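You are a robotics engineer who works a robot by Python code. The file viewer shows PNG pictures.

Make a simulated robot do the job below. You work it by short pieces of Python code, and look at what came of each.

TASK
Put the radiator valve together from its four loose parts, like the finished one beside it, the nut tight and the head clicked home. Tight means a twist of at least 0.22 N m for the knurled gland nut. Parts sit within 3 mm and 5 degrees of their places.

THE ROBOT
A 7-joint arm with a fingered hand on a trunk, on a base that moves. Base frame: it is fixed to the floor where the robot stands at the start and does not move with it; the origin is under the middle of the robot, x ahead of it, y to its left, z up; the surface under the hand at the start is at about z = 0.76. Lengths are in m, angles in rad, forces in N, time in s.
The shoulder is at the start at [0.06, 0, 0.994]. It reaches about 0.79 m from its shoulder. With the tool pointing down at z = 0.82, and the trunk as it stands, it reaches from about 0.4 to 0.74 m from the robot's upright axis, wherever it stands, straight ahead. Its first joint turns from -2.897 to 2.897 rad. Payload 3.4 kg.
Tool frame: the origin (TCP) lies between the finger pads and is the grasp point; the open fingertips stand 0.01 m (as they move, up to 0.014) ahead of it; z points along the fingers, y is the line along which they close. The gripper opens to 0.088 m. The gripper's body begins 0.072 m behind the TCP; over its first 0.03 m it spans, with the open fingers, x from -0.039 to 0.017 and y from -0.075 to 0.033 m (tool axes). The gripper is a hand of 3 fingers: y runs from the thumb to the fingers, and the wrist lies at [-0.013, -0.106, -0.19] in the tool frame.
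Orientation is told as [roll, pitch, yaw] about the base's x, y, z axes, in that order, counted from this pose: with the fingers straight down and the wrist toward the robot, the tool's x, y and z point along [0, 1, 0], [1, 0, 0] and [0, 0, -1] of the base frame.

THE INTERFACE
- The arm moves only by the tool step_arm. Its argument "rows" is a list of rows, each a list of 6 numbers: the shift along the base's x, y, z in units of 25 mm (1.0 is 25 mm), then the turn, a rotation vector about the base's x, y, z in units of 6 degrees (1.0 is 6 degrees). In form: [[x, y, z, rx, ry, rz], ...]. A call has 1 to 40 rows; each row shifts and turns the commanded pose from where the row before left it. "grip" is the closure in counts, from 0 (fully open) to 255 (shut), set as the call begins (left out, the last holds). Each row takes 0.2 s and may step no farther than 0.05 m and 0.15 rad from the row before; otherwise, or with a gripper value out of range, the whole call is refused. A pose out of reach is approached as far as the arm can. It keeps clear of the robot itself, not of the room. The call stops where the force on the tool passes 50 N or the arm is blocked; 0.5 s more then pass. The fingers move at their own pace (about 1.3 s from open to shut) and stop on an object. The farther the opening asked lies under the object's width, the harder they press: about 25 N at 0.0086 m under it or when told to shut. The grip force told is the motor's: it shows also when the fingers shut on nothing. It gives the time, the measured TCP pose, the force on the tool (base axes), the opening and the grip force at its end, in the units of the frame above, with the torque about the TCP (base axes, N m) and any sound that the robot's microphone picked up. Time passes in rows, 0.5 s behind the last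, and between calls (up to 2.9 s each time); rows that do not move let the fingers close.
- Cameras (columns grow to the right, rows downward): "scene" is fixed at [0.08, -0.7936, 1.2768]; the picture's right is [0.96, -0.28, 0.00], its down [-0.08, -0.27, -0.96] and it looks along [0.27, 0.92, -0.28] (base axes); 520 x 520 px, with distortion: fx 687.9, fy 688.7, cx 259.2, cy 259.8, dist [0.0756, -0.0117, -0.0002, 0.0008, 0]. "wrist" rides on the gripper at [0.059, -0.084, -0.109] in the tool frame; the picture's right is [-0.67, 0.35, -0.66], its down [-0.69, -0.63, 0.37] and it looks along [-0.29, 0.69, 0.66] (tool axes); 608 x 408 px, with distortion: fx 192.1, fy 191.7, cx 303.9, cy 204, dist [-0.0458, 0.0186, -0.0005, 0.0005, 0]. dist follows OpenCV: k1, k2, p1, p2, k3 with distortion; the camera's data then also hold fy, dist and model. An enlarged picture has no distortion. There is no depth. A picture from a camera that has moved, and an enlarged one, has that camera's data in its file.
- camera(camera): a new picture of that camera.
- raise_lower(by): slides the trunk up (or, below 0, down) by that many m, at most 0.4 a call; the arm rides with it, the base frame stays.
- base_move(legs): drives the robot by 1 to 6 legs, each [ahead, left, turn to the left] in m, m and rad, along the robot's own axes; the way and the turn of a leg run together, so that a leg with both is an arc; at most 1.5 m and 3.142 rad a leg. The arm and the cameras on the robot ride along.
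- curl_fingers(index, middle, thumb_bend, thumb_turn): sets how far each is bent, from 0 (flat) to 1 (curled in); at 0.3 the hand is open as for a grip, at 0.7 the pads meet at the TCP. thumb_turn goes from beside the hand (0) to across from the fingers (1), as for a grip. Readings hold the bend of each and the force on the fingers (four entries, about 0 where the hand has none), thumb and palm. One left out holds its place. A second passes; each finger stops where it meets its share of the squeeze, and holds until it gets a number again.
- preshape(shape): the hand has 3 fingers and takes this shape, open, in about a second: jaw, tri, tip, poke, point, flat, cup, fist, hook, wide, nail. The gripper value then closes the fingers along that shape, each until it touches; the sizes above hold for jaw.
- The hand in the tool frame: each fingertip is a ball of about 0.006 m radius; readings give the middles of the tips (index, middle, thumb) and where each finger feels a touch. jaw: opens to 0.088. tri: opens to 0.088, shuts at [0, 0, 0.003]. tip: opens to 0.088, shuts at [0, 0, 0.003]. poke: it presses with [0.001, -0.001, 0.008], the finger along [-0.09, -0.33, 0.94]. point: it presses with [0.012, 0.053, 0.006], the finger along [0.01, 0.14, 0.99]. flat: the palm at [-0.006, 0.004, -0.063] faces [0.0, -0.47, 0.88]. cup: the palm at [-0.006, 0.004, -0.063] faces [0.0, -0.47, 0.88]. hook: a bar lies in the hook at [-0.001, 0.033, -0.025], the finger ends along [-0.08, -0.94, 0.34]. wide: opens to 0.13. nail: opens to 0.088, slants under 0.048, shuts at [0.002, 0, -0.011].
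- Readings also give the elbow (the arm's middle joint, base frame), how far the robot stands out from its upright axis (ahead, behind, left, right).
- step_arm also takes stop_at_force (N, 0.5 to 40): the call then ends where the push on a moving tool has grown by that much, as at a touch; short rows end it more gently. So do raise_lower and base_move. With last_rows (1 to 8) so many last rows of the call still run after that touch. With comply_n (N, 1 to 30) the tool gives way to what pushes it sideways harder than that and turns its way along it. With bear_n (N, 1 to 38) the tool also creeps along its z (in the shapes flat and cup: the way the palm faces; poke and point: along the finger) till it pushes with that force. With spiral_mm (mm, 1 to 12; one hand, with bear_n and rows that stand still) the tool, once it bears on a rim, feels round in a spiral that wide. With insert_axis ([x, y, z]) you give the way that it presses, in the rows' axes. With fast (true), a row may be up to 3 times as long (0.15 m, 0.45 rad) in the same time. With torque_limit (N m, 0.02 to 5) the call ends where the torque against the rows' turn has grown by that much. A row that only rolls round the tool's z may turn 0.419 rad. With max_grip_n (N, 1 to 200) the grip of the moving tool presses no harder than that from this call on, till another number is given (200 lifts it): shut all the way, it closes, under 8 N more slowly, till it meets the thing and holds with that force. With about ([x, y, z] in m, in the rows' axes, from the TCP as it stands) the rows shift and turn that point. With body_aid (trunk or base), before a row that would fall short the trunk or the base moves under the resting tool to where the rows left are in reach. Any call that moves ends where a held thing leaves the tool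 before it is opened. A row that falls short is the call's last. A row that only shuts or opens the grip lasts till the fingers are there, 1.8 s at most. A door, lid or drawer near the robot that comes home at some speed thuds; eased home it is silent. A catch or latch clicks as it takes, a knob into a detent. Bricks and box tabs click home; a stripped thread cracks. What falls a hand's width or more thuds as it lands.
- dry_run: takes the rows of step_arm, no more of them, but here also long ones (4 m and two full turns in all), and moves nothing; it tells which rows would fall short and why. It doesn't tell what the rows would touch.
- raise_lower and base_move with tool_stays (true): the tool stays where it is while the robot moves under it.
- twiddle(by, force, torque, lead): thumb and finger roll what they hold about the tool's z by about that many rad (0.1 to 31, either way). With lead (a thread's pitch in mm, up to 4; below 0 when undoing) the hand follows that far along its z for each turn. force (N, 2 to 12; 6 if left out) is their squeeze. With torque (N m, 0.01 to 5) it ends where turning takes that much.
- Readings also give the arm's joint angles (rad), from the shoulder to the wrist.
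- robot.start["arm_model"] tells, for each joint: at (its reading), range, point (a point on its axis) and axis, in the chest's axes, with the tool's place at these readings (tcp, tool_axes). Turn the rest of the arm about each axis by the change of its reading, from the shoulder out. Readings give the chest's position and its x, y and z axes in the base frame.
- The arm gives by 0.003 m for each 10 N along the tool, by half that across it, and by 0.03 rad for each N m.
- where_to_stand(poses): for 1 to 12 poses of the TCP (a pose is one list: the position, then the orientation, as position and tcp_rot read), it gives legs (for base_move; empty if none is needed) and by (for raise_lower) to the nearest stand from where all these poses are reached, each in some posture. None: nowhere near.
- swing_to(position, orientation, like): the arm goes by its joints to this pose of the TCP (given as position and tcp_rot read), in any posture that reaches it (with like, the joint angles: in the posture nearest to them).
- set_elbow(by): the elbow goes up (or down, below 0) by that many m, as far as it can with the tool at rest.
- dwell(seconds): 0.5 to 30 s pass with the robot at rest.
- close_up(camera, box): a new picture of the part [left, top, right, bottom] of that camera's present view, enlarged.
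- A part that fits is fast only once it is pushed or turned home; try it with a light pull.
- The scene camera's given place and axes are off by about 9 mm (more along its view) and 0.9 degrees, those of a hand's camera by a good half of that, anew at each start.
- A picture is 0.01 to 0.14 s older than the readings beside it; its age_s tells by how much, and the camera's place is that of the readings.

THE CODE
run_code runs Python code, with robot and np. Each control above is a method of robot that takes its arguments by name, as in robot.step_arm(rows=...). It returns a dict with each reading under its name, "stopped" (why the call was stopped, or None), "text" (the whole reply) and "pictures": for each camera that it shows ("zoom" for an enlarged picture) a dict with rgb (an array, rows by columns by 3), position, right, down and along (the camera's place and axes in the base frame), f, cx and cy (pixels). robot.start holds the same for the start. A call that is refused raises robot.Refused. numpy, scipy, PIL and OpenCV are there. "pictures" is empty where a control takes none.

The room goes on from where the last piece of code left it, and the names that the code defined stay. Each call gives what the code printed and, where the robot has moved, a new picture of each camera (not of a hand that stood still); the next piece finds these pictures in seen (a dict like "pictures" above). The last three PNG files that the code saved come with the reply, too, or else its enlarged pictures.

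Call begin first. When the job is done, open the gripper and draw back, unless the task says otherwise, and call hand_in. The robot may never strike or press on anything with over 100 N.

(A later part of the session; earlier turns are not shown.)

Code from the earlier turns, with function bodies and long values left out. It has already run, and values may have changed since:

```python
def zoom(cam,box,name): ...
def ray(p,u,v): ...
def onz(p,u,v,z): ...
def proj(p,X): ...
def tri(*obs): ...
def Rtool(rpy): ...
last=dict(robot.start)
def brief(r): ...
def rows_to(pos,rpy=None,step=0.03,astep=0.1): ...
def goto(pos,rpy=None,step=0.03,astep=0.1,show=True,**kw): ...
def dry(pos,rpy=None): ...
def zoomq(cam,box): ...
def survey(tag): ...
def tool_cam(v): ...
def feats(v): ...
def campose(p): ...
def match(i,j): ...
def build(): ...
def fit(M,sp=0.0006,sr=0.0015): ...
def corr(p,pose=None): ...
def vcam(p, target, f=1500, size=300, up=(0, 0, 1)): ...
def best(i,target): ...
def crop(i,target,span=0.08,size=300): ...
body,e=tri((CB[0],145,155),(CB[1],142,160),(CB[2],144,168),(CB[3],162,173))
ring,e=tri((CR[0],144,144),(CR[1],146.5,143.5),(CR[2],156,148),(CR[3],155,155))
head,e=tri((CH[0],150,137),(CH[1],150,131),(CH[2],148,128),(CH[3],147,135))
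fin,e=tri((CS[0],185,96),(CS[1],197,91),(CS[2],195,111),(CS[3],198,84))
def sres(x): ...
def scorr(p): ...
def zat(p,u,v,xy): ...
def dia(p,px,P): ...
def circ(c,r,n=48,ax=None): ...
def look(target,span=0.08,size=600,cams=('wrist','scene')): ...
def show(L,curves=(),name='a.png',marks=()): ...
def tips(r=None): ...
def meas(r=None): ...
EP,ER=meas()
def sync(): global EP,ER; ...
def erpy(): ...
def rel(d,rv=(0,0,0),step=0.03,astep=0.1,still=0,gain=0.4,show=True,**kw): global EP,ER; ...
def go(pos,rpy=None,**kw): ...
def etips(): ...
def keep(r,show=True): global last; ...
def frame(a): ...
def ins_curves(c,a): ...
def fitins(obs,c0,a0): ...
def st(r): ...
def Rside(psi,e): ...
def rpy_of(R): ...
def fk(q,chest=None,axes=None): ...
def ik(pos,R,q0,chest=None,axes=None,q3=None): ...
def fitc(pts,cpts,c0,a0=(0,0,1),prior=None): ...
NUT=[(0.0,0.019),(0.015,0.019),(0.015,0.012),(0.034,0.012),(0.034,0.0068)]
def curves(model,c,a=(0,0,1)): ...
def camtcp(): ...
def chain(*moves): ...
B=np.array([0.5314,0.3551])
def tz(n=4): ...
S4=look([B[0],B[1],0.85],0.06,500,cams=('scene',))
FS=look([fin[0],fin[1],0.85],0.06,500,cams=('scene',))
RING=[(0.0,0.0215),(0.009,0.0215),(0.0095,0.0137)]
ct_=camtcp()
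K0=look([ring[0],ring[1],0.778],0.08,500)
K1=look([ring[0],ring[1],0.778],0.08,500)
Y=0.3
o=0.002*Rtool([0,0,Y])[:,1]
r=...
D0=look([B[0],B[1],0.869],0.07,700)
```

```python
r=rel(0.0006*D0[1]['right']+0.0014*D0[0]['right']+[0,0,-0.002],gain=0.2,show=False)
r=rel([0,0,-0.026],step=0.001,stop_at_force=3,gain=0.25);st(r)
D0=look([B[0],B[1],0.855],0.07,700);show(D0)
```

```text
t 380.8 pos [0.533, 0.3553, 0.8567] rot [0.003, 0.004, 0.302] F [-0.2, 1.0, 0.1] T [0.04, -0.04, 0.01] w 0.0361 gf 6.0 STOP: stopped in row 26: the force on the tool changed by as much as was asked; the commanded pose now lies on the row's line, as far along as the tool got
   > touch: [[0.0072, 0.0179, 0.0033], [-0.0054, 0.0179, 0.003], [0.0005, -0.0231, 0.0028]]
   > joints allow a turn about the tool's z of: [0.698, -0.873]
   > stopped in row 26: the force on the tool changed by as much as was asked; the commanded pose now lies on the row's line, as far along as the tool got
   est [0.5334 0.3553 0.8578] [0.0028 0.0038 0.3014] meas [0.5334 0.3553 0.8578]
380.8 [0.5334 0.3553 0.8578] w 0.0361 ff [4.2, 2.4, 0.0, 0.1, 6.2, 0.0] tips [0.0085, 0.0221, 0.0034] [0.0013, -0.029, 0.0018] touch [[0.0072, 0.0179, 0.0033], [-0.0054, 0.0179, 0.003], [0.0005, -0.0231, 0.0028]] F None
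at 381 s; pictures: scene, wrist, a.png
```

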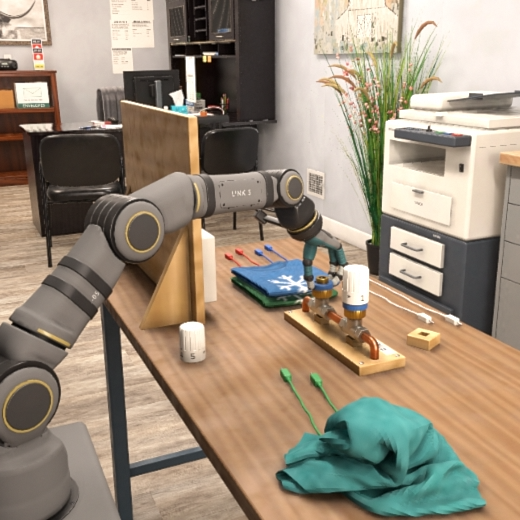

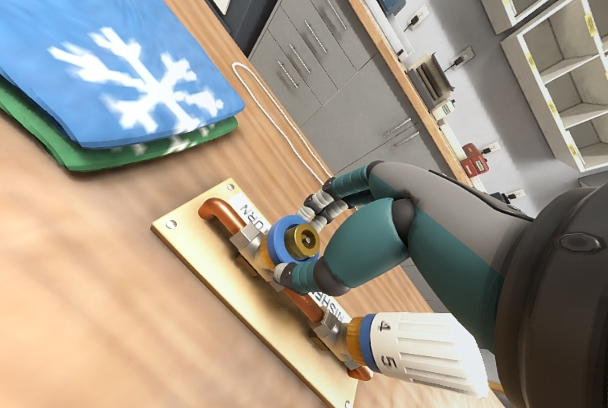

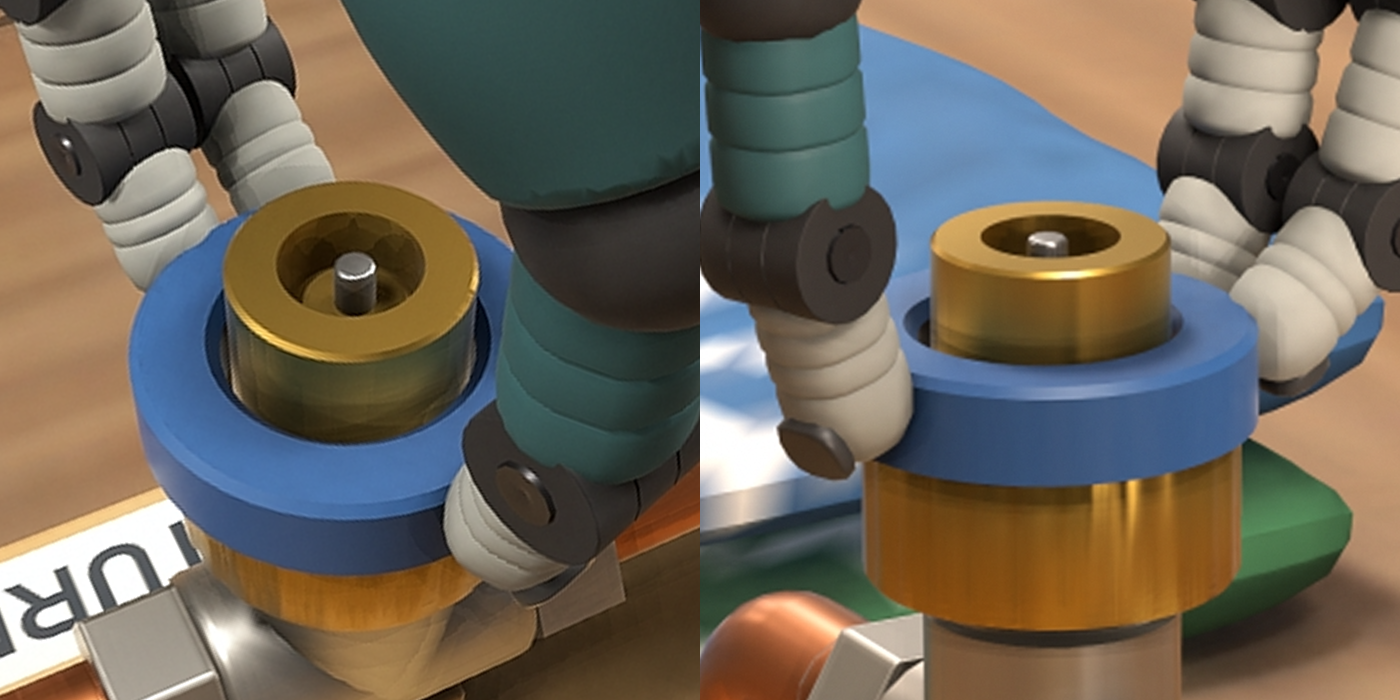

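```python
r=rel([0,0,0],still=5,grip=80,gain=0.4,show=False);st(r)
r=rel([0,0,0.04],step=0.008,stop_at_force=4,show=False)
r=go([0.42,0.30,0.92],[0,0,0.7],step=0.02,show=False)
S4=look([B[0],B[1],0.85],0.06,500,cams=('scene',))
HS=look([head[0],head[1],0.785],0.08,500,cams=('scene',));FS2=look([fin[0],fin[1],0.882],0.08,500,cams=('scene',))
show([S4[0],HS[0],FS2[0]])
for y in (1.3,1.5): dry([head[0],head[1],0.79],[0,0,y])
ch=np.array(last['chest position'])
for name,p,y in [('head',[0.275,0.309,0.79],1.5),('head',[0.275,0.309,0.88],1.5),('valve',[0.531,0.355,0.89],-0.3),('valve',[0.531,0.355,0.93],-0.3)]:
    qq,P,e=ik(np.array(p),Rtool([0,0,y]),last['joint angles'],None,None,0.0);print(name,qq.round(2),'elbow',P[3].round(3),'wrist',P[5].round(3),round(e,3))
```

```text
383.2 [0.5336 0.355  0.8577] w 0.0591 ff [0.0, 0.0, 0.0, 0.0, 0.1, 0.0] tips [0.0083, 0.0353, 0.0032] [-0.0003, -0.0365, 0.0037] touch None F [0.19, 0.21, -0.03]
every row is in reach
fingertips at the last pose, as now bent (base frame): [[0.276, 0.347, 0.786], [0.29, 0.343, 0.786], [0.264, 0.275, 0.787]]
every row is in reach
fingertips at the last pose, as now bent (base frame): [[0.269, 0.347, 0.786], [0.284, 0.346, 0.786], [0.272, 0.274, 0.787]]
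head [-0.33  0.01  0.    2.14  0.8   0.81 -1.54] elbow [0.03  0.077 1.119] wrist [0.28  0.203 0.98 ] 0.0
head [-0.33 -0.1   0.    1.95  0.65  1.03 -1.3 ] elbow [0.005 0.064 1.121] wrist [0.28  0.203 1.07 ] 0.0
valve [-0.5   1.01 -0.    0.3  -0.51  1.43  0.9 ] elbow [0.191 0.202 0.967] wrist [0.426 0.374 1.08 ] 0.001
valve [-0.5   0.98  0.    0.24 -0.51  1.47  0.86] elbow [0.188 0.2   0.975] wrist [0.414 0.366 1.113] 1.107
at 387 s; pictures: scene, wrist, a.png
```

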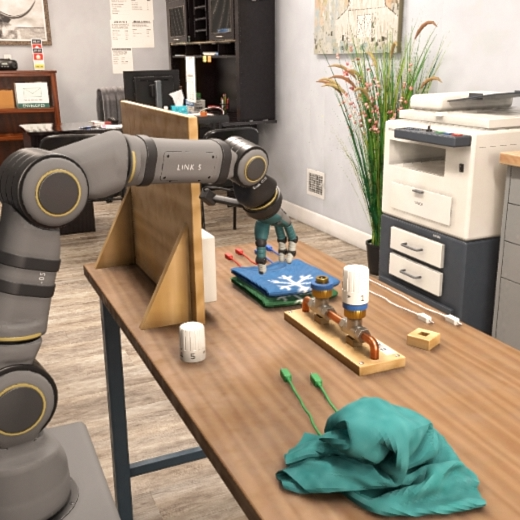

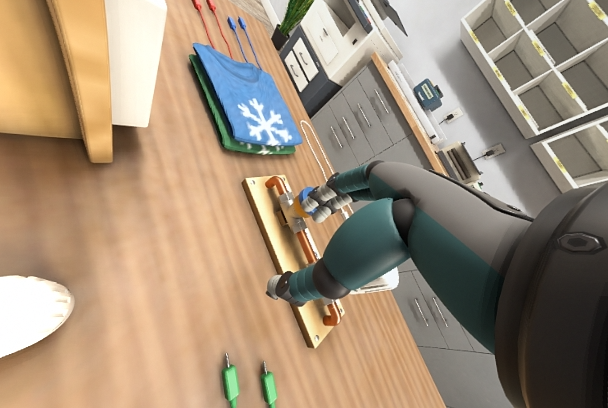

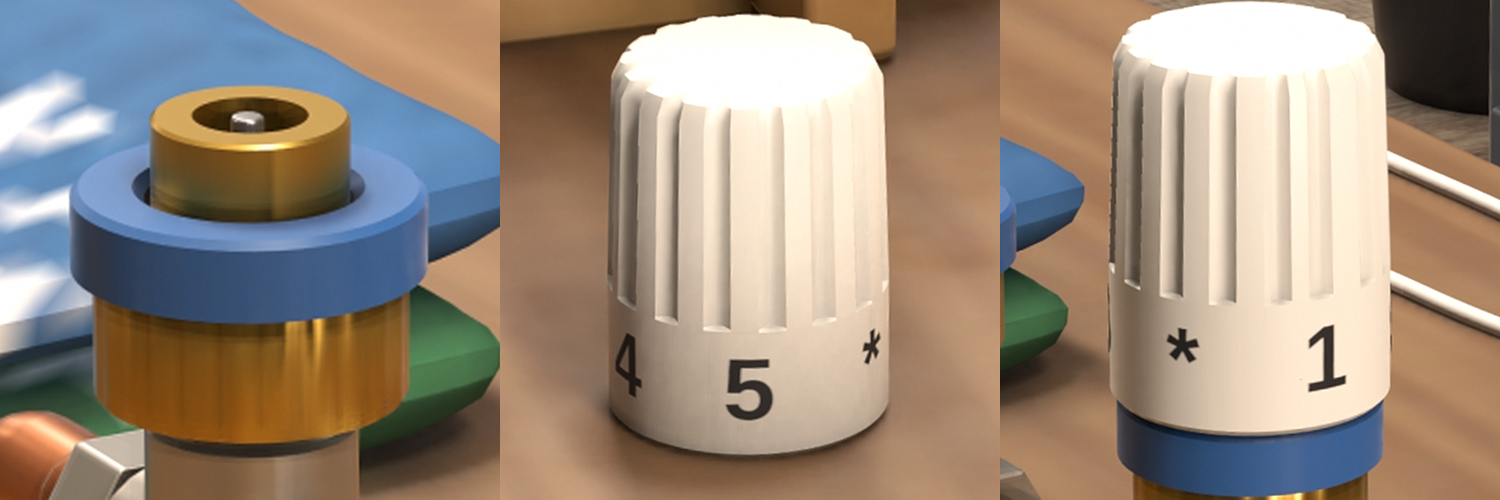

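```python
Y=1.55
r=chain(([0.33,0.28,0.90],[0,0,1.2],dict(grip=60)),([head[0],head[1],0.87],[0,0,Y],dict(step=0.015)),([head[0],head[1],0.836],[0,0,Y],dict(step=0.008,stop_at_force=3,gain=0.3)))
print(r['joint angles'],r['elbow'],r['gripper_width'])
HEAD=[(0,0.0222),(0.0205,0.0225),(0.055,0.0215),(0.0595,0.0185)]
ct_=camtcp();D0=look([head[0],head[1],0.80],0.11,600);show(D0,curves(HEAD,[ct_[0],ct_[1],0.7595+ct_[2]-EP[2]]),marks=list(etips()));print(ct_,EP)
```

```text
[-0.169, -0.035, 0.141, 2.016, 0.716, 0.976, -1.464] [0.0192, 0.073, 1.1188] 0.0674
[0.2764 0.3077 0.8379] [0.2755 0.3083 0.8365]
at 393 s; pictures: scene, wrist, a.png
```

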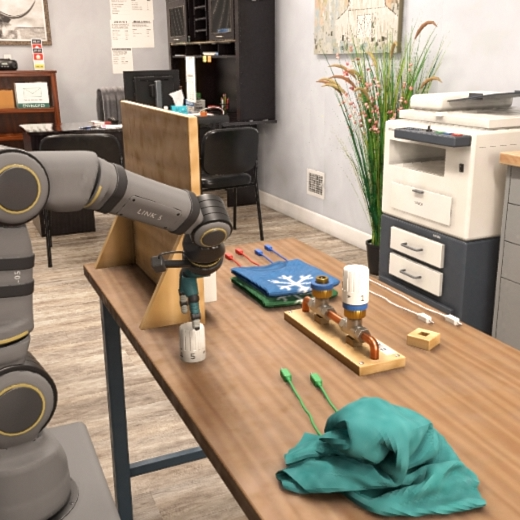

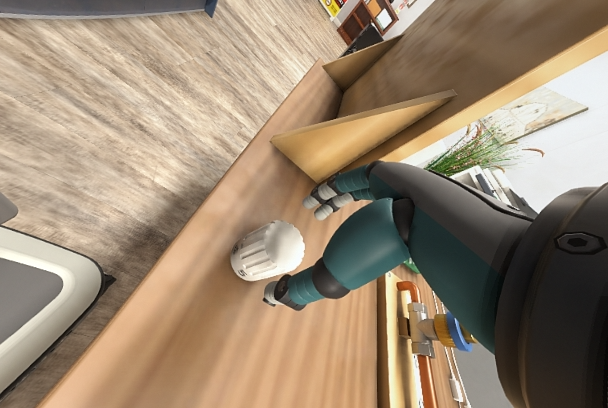

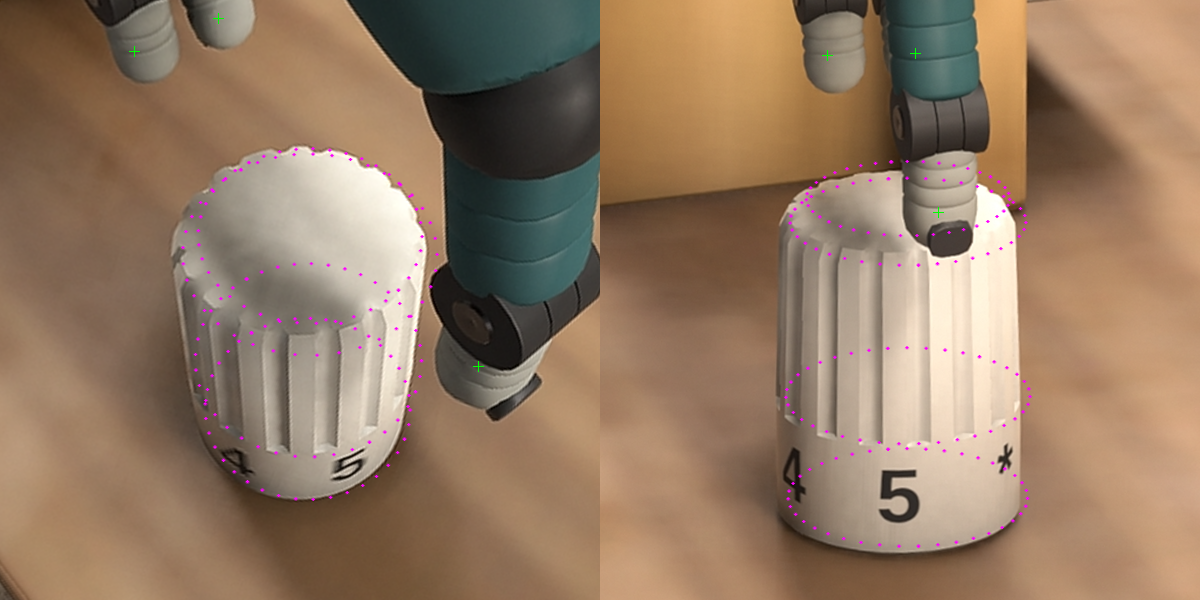

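```python
r=rel(-0.0016*D0[0]['right']+0.001*ER[:,1]+[0,0,-0.005],gain=0.2,show=False)
r=rel([0,0,0.795-EP[2]],step=0.004,stop_at_force=3,gain=0.25,show=False)
r=rel([0,0,0],still=6,grip=255,max_grip_n=10,gain=0.25,show=False);st(r)
r=rel([0,0,0.010],step=0.002,gain=0.25,show=False);st(r)
K0=look([head[0],head[1],0.80],0.1,500)
r=keep(robot.dwell(seconds=8),False);st(r)
K1=look([head[0],head[1],0.80],0.1,500);show([K0[1],K1[1],K1[0]])
```

```text
398.6 [0.2746 0.3104 0.7952] w 0.037 ff [5.1, 4.3, 0.0, 0.0, 9.1, 0.0] tips [0.0073, 0.0233, 0.0036] [-0.0003, -0.028, 0.0025] touch [[0.0072, 0.0198, 0.0025], [-0.0058, 0.0203, 0.0025], [-0.0005, -0.0228, 0.0033]] F [-0.17, -0.01, -0.06]
400.0 [0.2745 0.3103 0.8056] w 0.0369 ff [5.0, 4.3, 0.0, 0.0, 9.2, 0.0] tips [0.0073, 0.0233, 0.0036] [-0.0003, -0.028, 0.0025] touch [[0.0058, 0.0195, 0.0036], [-0.0068, 0.0196, 0.003], [0.0001, -0.0227, 0.0034]] F None
408.0 [0.2745 0.3103 0.8056] w 0.0369 ff [5.1, 4.4, 0.1, 0.1, 9.2, 0.0] tips [0.0073, 0.0233, 0.0036] [-0.0003, -0.028, 0.0025] touch [[0.0059, 0.0195, 0.0032], [-0.0059, 0.0196, 0.0032], [0.0005, -0.0233, 0.0037]] F [-0.01, 0.02, -0.84]
at 408 s; pictures: scene, wrist, a.png
```

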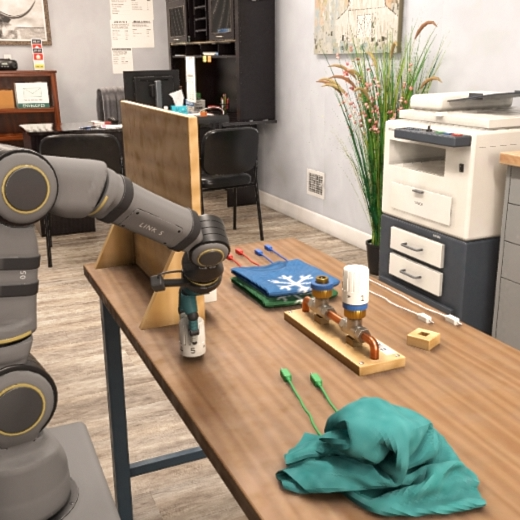

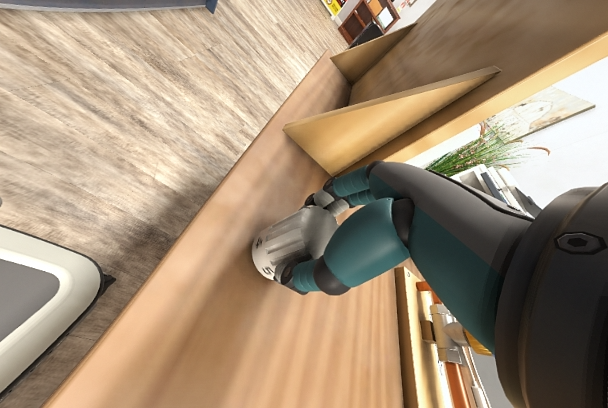

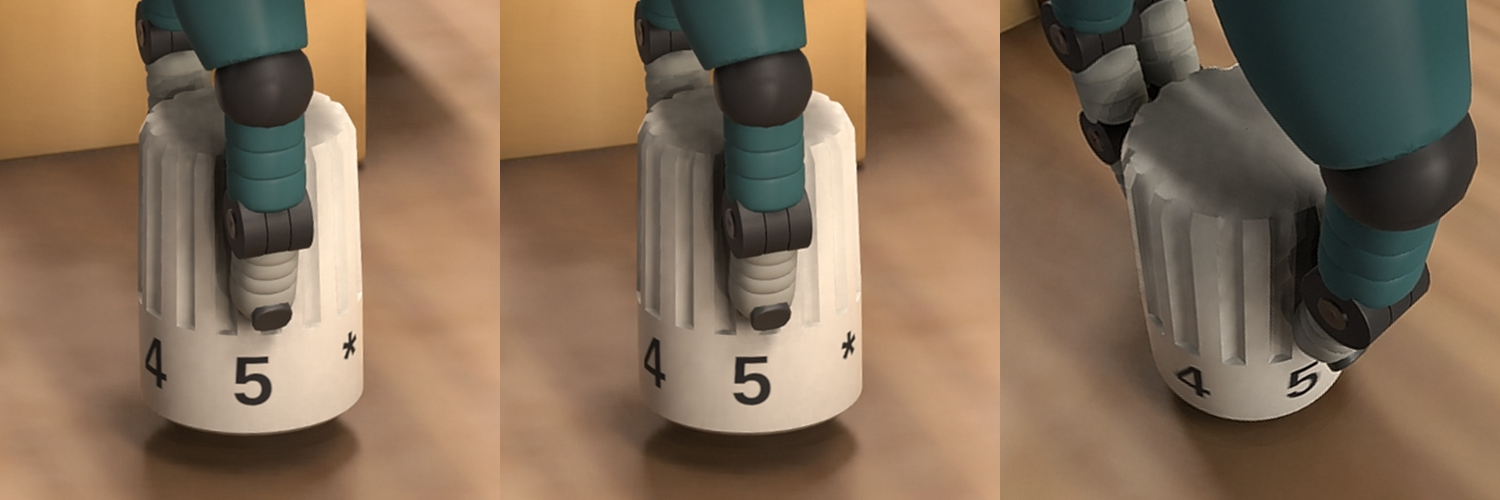

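```python
r=chain(([0.30,0.30,0.835],[0,0,1.4],dict(step=0.008,astep=0.05)),([0.40,0.29,0.84],[0,0,0.7],dict(step=0.01,astep=0.05)));st(r)
assert not r['stopped']
r=keep(robot.raise_lower(by=0.085),False);assert not r['stopped']
r=keep(robot.base_move(legs=[[0.05,0,0]]),False);sync();st(r);print(r['robot x, y, heading'],r['chest position']);assert not r['stopped']
Y=1.55-1.792;o=0.0015*Rtool([0,0,Y])[:,1]
dry([B[0],B[1],0.925],[0,0,Y])
r=chain(([0.50,0.345,0.925],[0,0,0.1],dict(step=0.01,astep=0.05)),([B[0]+o[0],B[1]+o[1],0.925],[0,0,Y],dict(step=0.008,astep=0.05)),([B[0]+o[0],B[1]+o[1],0.909],[0,0,Y],dict(step=0.004,stop_at_force=3,gain=0.3)));st(r);print(r['elbow'],r['joint angles'])
D0=look([B[0],B[1],0.883],0.11,750);show(D0)
```

```text
413.2 [0.4004 0.2896 0.8398] w 0.0363 ff [4.4, 4.0, 0.1, 0.0, 9.1, 0.1] tips [0.0076, 0.0232, 0.0025] [-0.0003, -0.028, 0.0025] touch [[0.0068, 0.0205, 0.0029], [-0.0068, 0.0202, 0.0033], [-0.0006, -0.0226, 0.0029]] F None
415.7 [0.4481 0.295  0.9252] w 0.0362 ff [4.4, 4.0, 0.0, 0.0, 9.1, 0.0] tips [0.0076, 0.0232, 0.0025] [-0.0003, -0.028, 0.0025] touch [[0.0071, 0.0205, 0.003], [-0.0068, 0.0203, 0.0036], [0.0003, -0.0229, 0.0033]] F None
[-0.0116, 0.0617, 0.133] [-0.0161, 0.0607, 0.9448]
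every row is in reach
fingertips at the last pose, as now bent (base frame): [[0.557, 0.358, 0.922], [0.553, 0.342, 0.922], [0.506, 0.363, 0.923]]
422.4 [0.5326 0.3548 0.909 ] w 0.0357 ff [5.0, 5.1, 0.0, 0.1, 9.6, 0.0] tips [0.0072, 0.0233, 0.0042] [0.0011, -0.0269, 0.0034] touch [[0.0056, 0.0202, 0.0038], [-0.0057, 0.02, 0.0033], [0.0005, -0.0234, 0.003]] F None
[0.169, 0.1925, 1.1394] [-0.689, 0.614, -0.246, 1.203, -0.428, 0.956, 1.075]
at 422 s; pictures: scene, wrist, a.png
```

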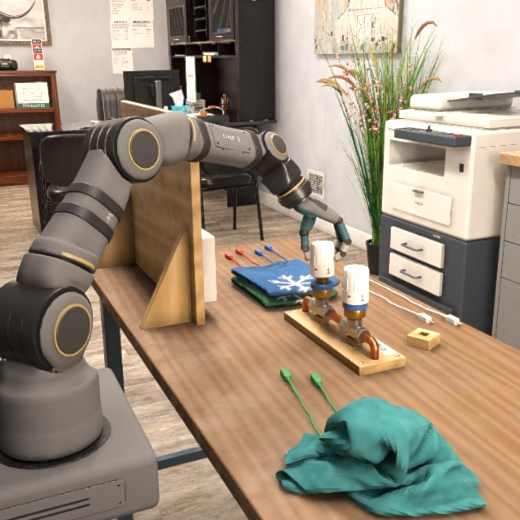

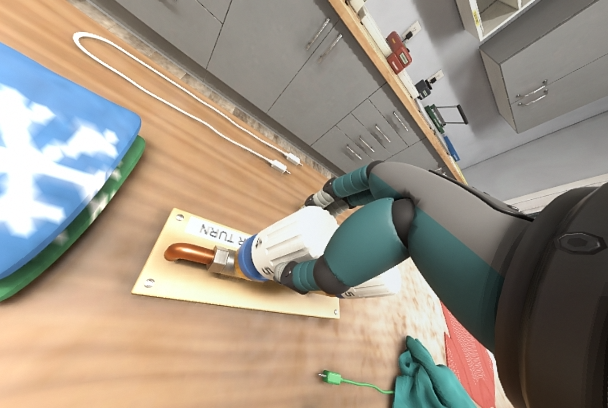

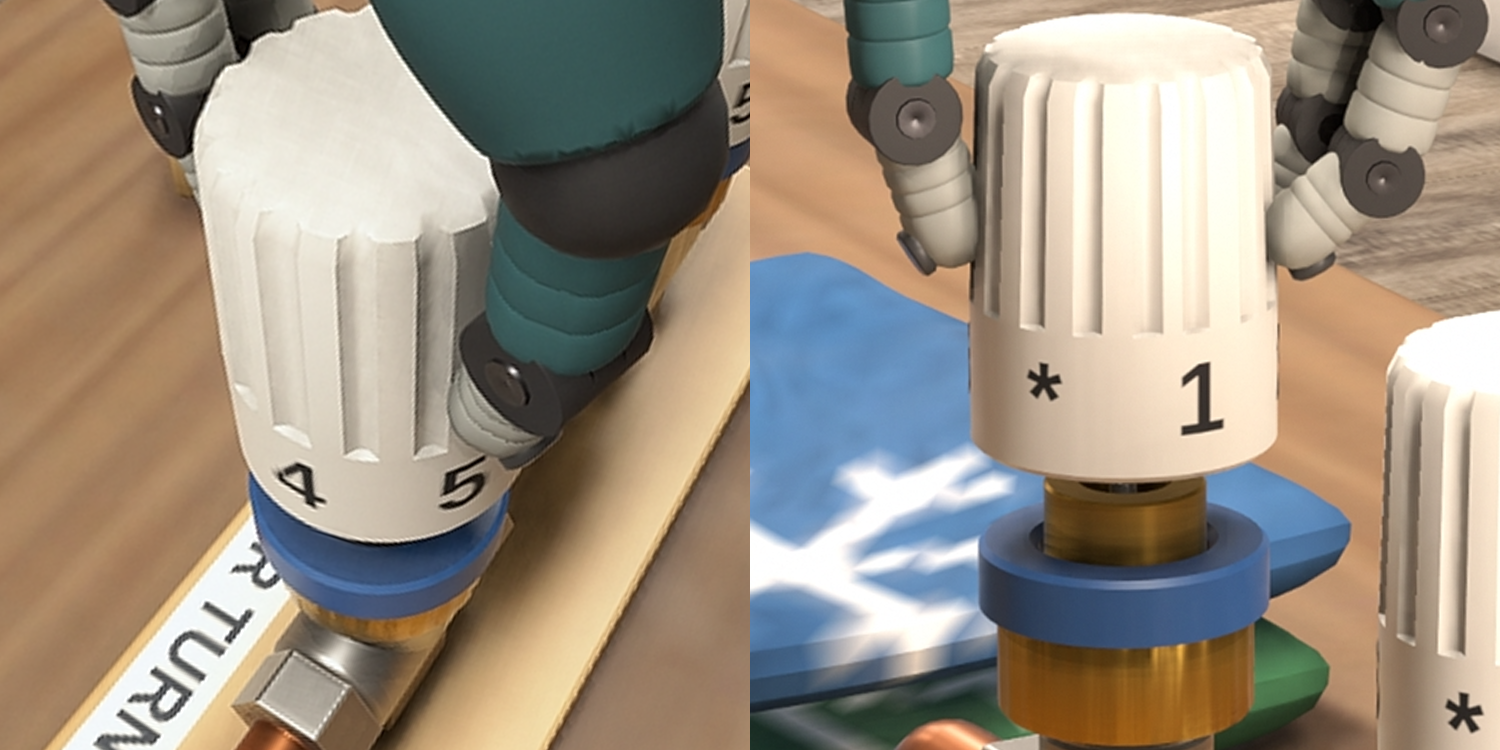

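```python
D1=look([B[0],B[1],0.866],0.06,800)
ph=[EP[0]-o[0],EP[1]-o[1],0.873]
show(D1,[circ(ph,0.0222,72),circ([B[0],B[1],0.8575],0.0215,72)])
```

```text
at 422 s; pictures: a.png
```

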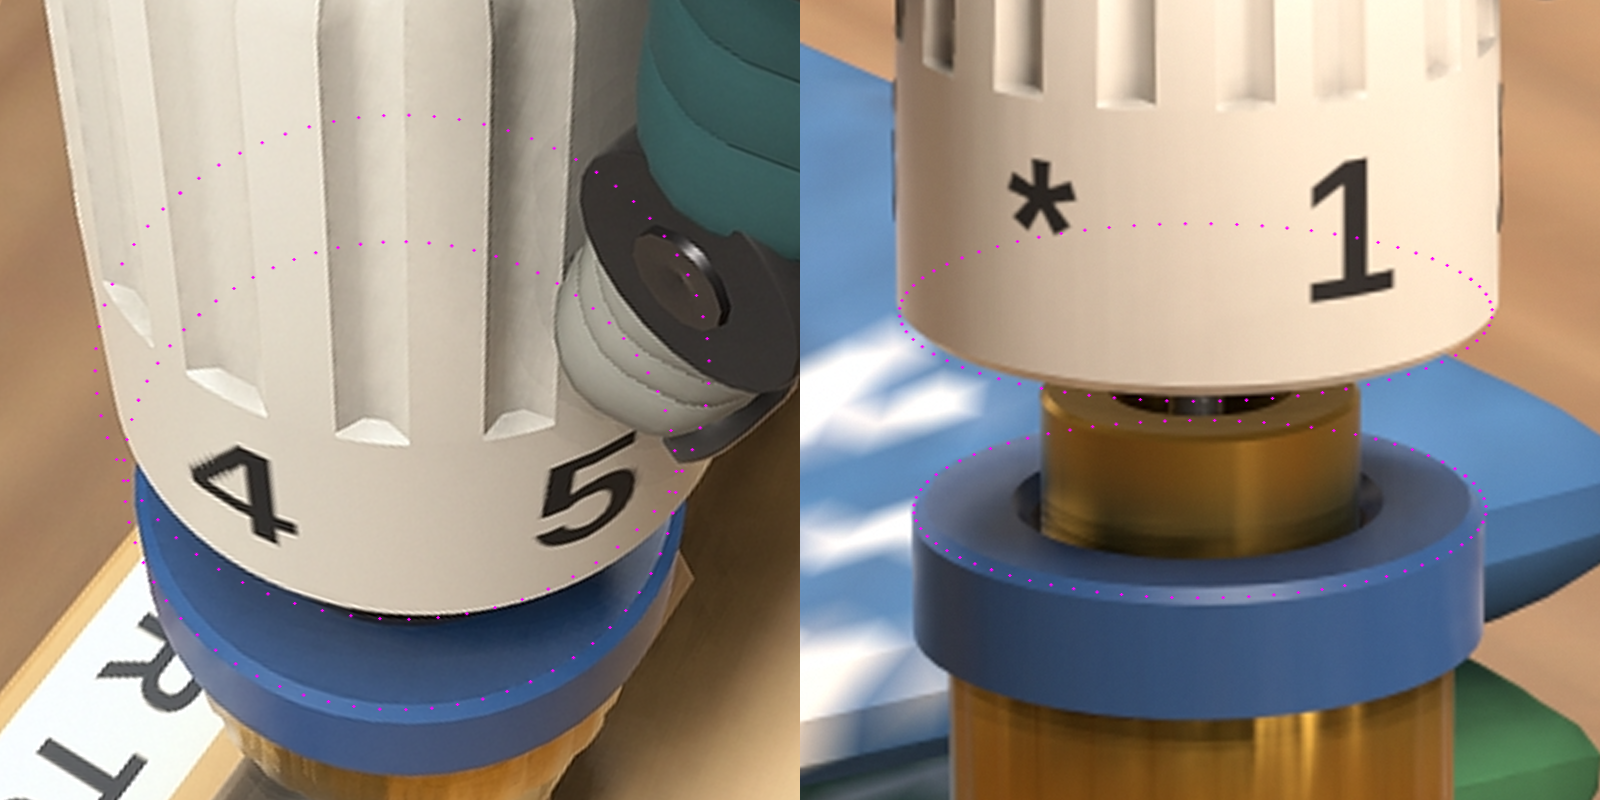

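```python
A=np.array([D1[0]['right'][:2],D1[1]['right'][:2]]);d=np.linalg.solve(A,[-0.0008,0.0002]);print(d)
r=rel([d[0],d[1],-0.002],gain=0.2,show=False)
r=rel([0,0,-0.017],step=0.0007,stop_at_force=3.5,gain=0.25);st(r)
D0=look([B[0],B[1],0.88],0.11,750);show(D0,curves(HEAD,[B[0],B[1],EP[2]-0.0355]))
```

```text
[0.0005 0.0007]
t 426.7 pos [0.5334, 0.3548, 0.8984] rot [-0.001, 0.002, -0.245] F [-0.8, 0.6, 1.2] T [-0.01, 0.03, -0.02] w 0.0371 gf 10.2 STOP: stopped in row 16: the force on the tool changed by as much as was asked; the commanded pose now lies on the row's line, as far along as the tool got
   > touch: [[0.0073, 0.0184, 0.0032], [-0.0063, 0.0194, 0.0032], [-0.0001, -0.0232, 0.0015]]
   > joints allow a turn about the tool's z of: [0.698, -1.92]
   > stopped in row 16: the force on the tool changed by as much as was asked; the commanded pose now lies on the row's line, as far along as the tool got
   est [0.5339 0.3546 0.8992] [-0.0005  0.0006 -0.2421] meas [0.5339 0.3546 0.8992]
426.7 [0.5339 0.3546 0.8992] w 0.0371 ff [4.6, 4.8, 0.0, 0.0, 9.8, 0.1] tips [0.0079, 0.0227, 0.0026] [0.0013, -0.0267, 0.0017] touch [[0.0073, 0.0184, 0.0032], [-0.0063, 0.0194, 0.0032], [-0.0001, -0.0232, 0.0015]] F None
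at 427 s; pictures: scene, wrist, a.png
```

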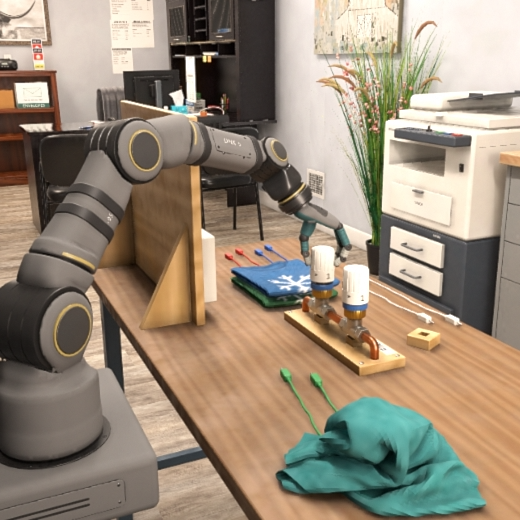

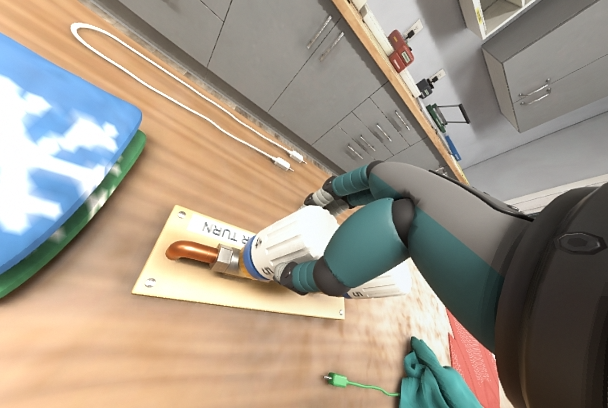

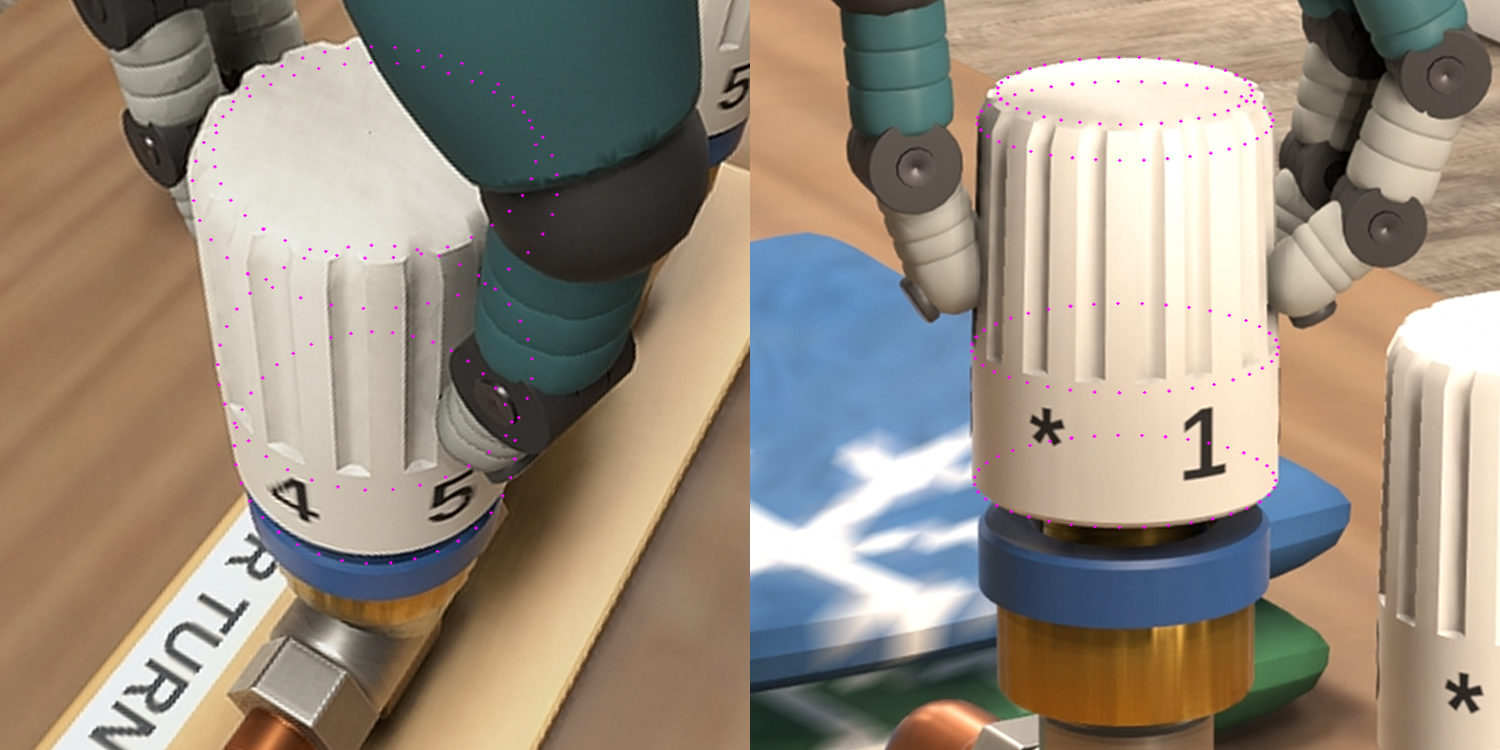

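```python
r=rel([0,0,0],still=8,grip=255,max_grip_n=22,show=False,gain=0.3);st(r)
for i in range(8):
    r=rel([0,0,-0.0015],step=0.0005,still=2,stop_at_force=15,show=False,gain=0.6);st(r)
    if r['stopped'] or 'sound' in r['text'] or r['mean force'][2]>26: break
print(r['text'])
D0=look([B[0],B[1],0.88],0.11,750);show(D0,curves(HEAD,[B[0],B[1],0.8575]))
```

```text
428.6 [0.5339 0.3546 0.8993] w 0.0328 ff [10.8, 10.5, 0.0, 0.1, 21.4, 0.1] tips [0.0074, 0.0222, 0.0027] [0.0011, -0.0269, 0.0029] touch [[0.0065, 0.019, 0.003], [-0.0061, 0.0199, 0.003], [-0.0002, -0.0232, 0.0024]] F [-0.79, 0.31, -0.23]
429.8 [0.5341 0.3549 0.8986] w 0.0328 ff [10.6, 11.0, 0.1, 0.0, 21.9, 0.1] tips [0.0074, 0.0222, 0.0027] [0.0011, -0.0269, 0.0029] touch [[0.0069, 0.0186, 0.0031], [-0.0072, 0.0195, 0.0032], [-0.0004, -0.0227, 0.0013]] F [-1.53, -0.8, 2.76]
431.0 [0.5339 0.3559 0.8981] w 0.0328 ff [10.6, 11.1, 0.0, 0.1, 22.1, 0.0] tips [0.0074, 0.0222, 0.0027] [0.0011, -0.0269, 0.0029] touch [[0.0068, 0.0192, 0.0038], [-0.0054, 0.0204, 0.0031], [0.0003, -0.023, 0.0021]] F [-1.39, -0.2, 4.02]
432.2 [0.5325 0.3557 0.8974] w 0.0328 ff [11.0, 11.8, 0.0, 0.0, 21.7, 0.0] tips [0.0074, 0.0222, 0.0027] [0.0011, -0.0269, 0.0029] touch [[0.0064, 0.0185, 0.0029], [-0.0064, 0.02, 0.0033], [0.0008, -0.0228, 0.0011]] F [-0.1, -0.57, 6.25]
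433.4 [0.5324 0.3554 0.8966] w 0.0328 ff [11.0, 11.5, 0.1, 0.0, 22.5, 0.1] tips [0.0074, 0.0222, 0.0027] [-0.0003, -0.0261, 0.0019] touch [[0.0073, 0.0194, 0.0035], [-0.0059, 0.0198, 0.0031], [-0.0004, -0.0228, 0.0021]] F [-0.85, 0.49, 7.0]
434.6 [0.5327 0.3557 0.8963] w 0.0328 ff [11.2, 12.4, 0.0, 0.0, 22.3, 0.1] tips [0.0074, 0.0222, 0.0027] [-0.0003, -0.0261, 0.0019] touch [[0.0073, 0.0195, 0.0026], [-0.0066, 0.0199, 0.0034], [0.0003, -0.0231, 0.002]] F [0.21, -0.22, 8.94]
435.8 [0.5329 0.3556 0.896 ] w 0.0328 ff [11.2, 12.0, 0.0, 0.1, 22.7, 0.1] tips [0.0074, 0.0222, 0.0027] [-0.0003, -0.0261, 0.0019] touch [[0.0077, 0.0191, 0.0039], [-0.0062, 0.0208, 0.0027], [-0.0006, -0.0223, 0.0019]] F [-0.45, 0.07, 9.32]
437.0 [0.5332 0.3557 0.8943] w 0.0331 ff [10.8, 12.2, 0.1, 0.0, 23.4, 0.0] tips [0.0074, 0.0222, 0.0027] [-0.0003, -0.0261, 0.0019] touch [[0.0071, 0.0192, 0.0028], [-0.0054, 0.0205, 0.0028], [-0.0001, -0.0232, 0.0018]] F [-1.72, -0.4, 8.93]
438.2 [0.5332 0.3555 0.8934] w 0.0324 ff [10.3, 11.7, 0.0, 0.1, 23.7, 0.1] tips [0.0084, 0.0214, 0.003] [-0.0003, -0.0261, 0.0019] touch [[0.0088, 0.0193, 0.0028], [-0.0058, 0.0195, 0.0035], [0.0, -0.0224, 0.0023]] F [-2.23, -0.76, 10.1]
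t: 438.2
position: [0.5333, 0.3562, 0.8934]
tcp_rot: [0.004, -0.003, -0.243]
ft_force: [-2.3, -0.7, 11.0]
mean force: [-2.23, -0.76, 10.1]
wrist_torque: [0.05, 0.03, -0.09]
gripper_width: 0.0324
gripper_force: 21.8
shape: tri
bend: [0.55, 0.55, 0.55, 1.0]
finger forces: [10.3, 11.7, 0.0, 0.1, 23.7, 0.1]
fingertips: [[0.0084, 0.0214, 0.003], [-0.0073, 0.0226, 0.0029], [-0.0003, -0.0261, 0.0019]]
touch: [[0.0088, 0.0193, 0.0028], [-0.0058, 0.0195, 0.0035], [0.0, -0.0224, 0.0023]]
joint angles: [-0.695, 0.635, -0.253, 1.23, -0.436, 0.911, 1.103]
elbow: [0.1703, 0.1959, 1.1358]
joints allow a turn about the tool's z of: [0.698, -1.92]
trunk travel left (down, up): [-0.417, 0.173]
robot x, y, heading: [-0.0117, 0.0616, 0.133]
stands out: [0.632, 0.278, 0.333, 0.277]
chest position: [-0.0161, 0.0593, 0.9444]
chest axes: [[0.9913, 0.1319, 0.0013], [-0.1319, 0.9913, -0.0006], [-0.0014, 0.0004, 1.0]]
at 438 s; pictures: scene, wrist, a.png
```

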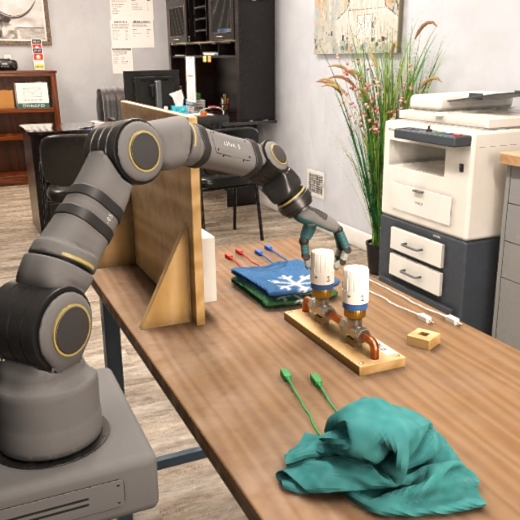

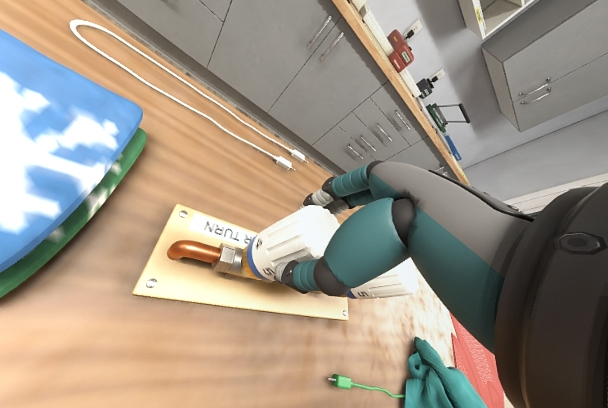

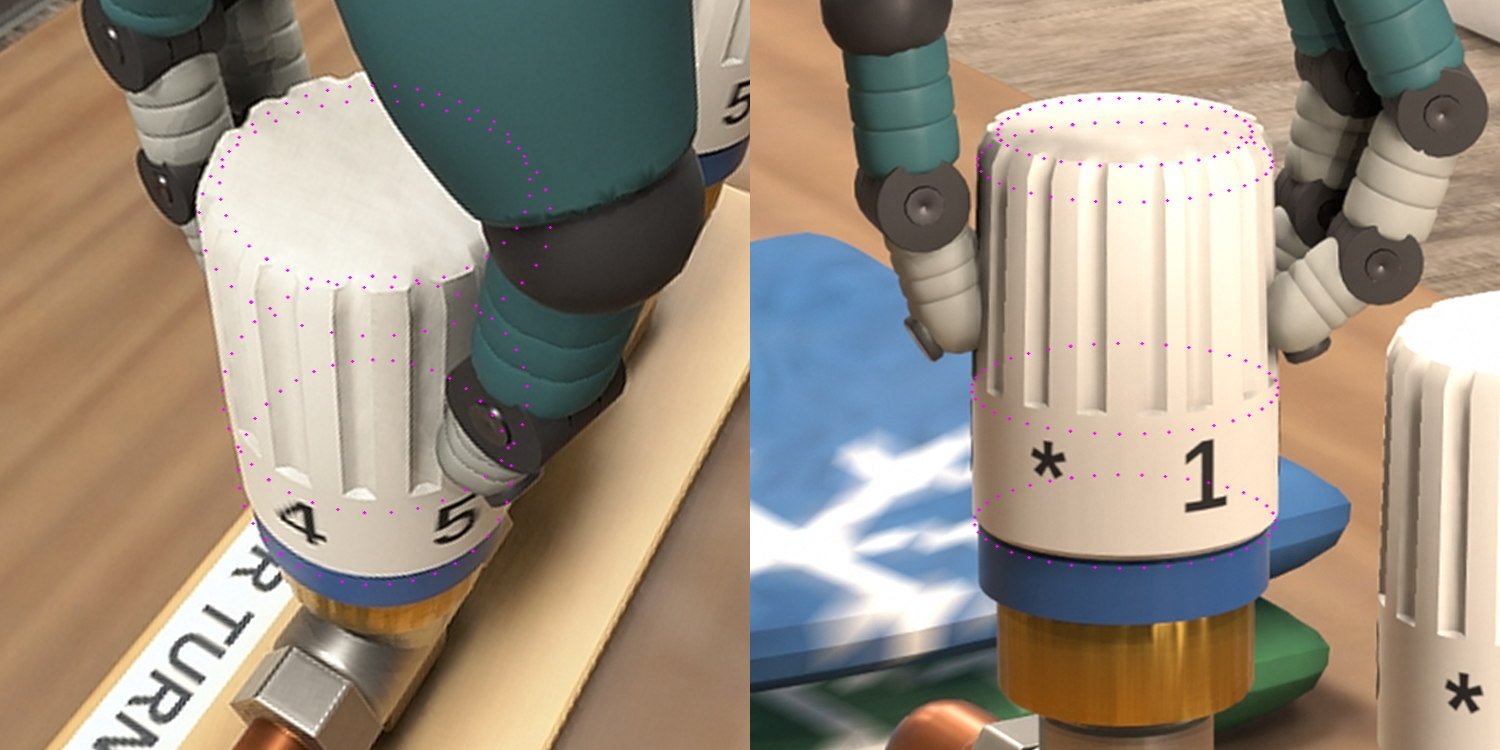

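```python
for i in range(8):
    r=rel([0,0,-0.0015],step=0.0005,still=2,stop_at_force=15,show=False,gain=0.6);st(r)
    if r['stopped'] or 'sound' in r['text'] or 'click' in r['text'] or r['mean force'][2]>24: break
print(r['text'])
D0=look([B[0],B[1],0.865],0.07,700,cams=('scene',))+look([fin[0],fin[1],0.865],0.07,700,cams=('scene',));show(D0)
```

```text
439.4 [0.5328 0.355  0.8922] w 0.0324 ff [10.5, 11.8, 0.0, 0.0, 23.7, 0.0] tips [0.0091, 0.0217, 0.0027] [-0.0003, -0.0261, 0.0019] touch [[0.0083, 0.0189, 0.0033], [-0.0062, 0.0202, 0.0033], [-0.0002, -0.0231, 0.0032]] F [-1.2, -0.55, 12.84]
440.6 [0.5327 0.3548 0.8916] w 0.0324 ff [10.5, 11.6, 0.1, 0.0, 24.0, 0.0] tips [0.0091, 0.0217, 0.0027] [0.0002, -0.0268, 0.0019] touch [[0.0078, 0.0189, 0.0029], [-0.0063, 0.0204, 0.003], [-0.0002, -0.0239, 0.0014]] F [-2.37, -1.58, 15.0]
441.8 [0.5328 0.355  0.8914] w 0.0328 ff [12.1, 13.5, 0.1, 0.1, 24.4, 0.0] tips [0.0081, 0.022, 0.0027] [0.0, -0.0265, 0.0014] touch [[0.0072, 0.019, 0.0033], [-0.0054, 0.019, 0.0028], [-0.0013, -0.0232, 0.0013]] F [-0.55, -3.35, 17.86]
443.0 [0.5328 0.3549 0.8912] w 0.033 ff [12.6, 13.3, 0.1, 0.0, 23.7, 0.0] tips [0.0081, 0.022, 0.0027] [-0.0003, -0.0274, 0.002] touch [[0.0071, 0.019, 0.002], [-0.0058, 0.0198, 0.0033], [0.0003, -0.0232, 0.0022]] F [0.99, 0.27, 20.68]
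444.2 [0.5328 0.3551 0.8908] w 0.0331 ff [12.3, 13.0, 0.0, 0.1, 24.5, 0.1] tips [0.0081, 0.022, 0.0027] [-0.0003, -0.0274, 0.002] touch [[0.0061, 0.019, 0.0032], [-0.0058, 0.02, 0.0032], [0.0005, -0.0235, 0.0026]] F [0.54, 1.16, 22.13]
445.4 [0.5328 0.3552 0.8904] w 0.0338 ff [11.3, 13.2, 0.0, 0.0, 25.2, 0.1] tips [0.0069, 0.0215, 0.004] [-0.0006, -0.0275, 0.002] touch [[0.0068, 0.0192, 0.0027], [-0.0062, 0.02, 0.0022], [-0.0012, -0.0235, 0.0015]] F [-1.84, -1.81, 23.44]
446.6 [0.5331 0.3556 0.8903] w 0.0336 ff [12.0, 13.8, 0.0, 0.0, 24.8, 0.0] tips [0.0069, 0.0215, 0.004] [-0.0003, -0.0268, 0.002] touch [[0.007, 0.019, 0.0035], [-0.0063, 0.0189, 0.0023], [-0.0009, -0.0244, 0.002]] F [-0.24, -1.25, 25.44]
t: 446.6
position: [0.5333, 0.3571, 0.8911]
tcp_rot: [0.01, -0.008, -0.244]
ft_force: [-0.2, -1.6, 25.8]
mean force: [-0.24, -1.25, 25.44]
wrist_torque: [-0.03, 0.01, -0.06]
gripper_width: 0.0336
gripper_force: 22.2
shape: tri
bend: [0.56, 0.56, 0.55, 1.0]
finger forces: [12.0, 13.8, 0.0, 0.0, 24.8, 0.0]
fingertips: [[0.0069, 0.0215, 0.004], [-0.0079, 0.0224, 0.002], [-0.0003, -0.0268, 0.002]]
touch: [[0.007, 0.019, 0.0035], [-0.0063, 0.0189, 0.0023], [-0.0009, -0.0244, 0.002]]
joint angles: [-0.696, 0.637, -0.255, 1.237, -0.442, 0.897, 1.114]
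elbow: [0.1751, 0.1907, 1.1344]
joints allow a turn about the tool's z of: [0.698, -1.92]
trunk travel left (down, up): [-0.417, 0.173]
robot x, y, heading: [-0.0117, 0.0617, 0.133]
stands out: [0.632, 0.278, 0.333, 0.277]
chest position: [-0.0177, 0.0604, 0.9442]
chest axes: [[0.9913, 0.1319, 0.0024], [-0.1319, 0.9913, -0.0001], [-0.0024, -0.0003, 1.0]]
at 447 s; pictures: scene, wrist, a.png
```

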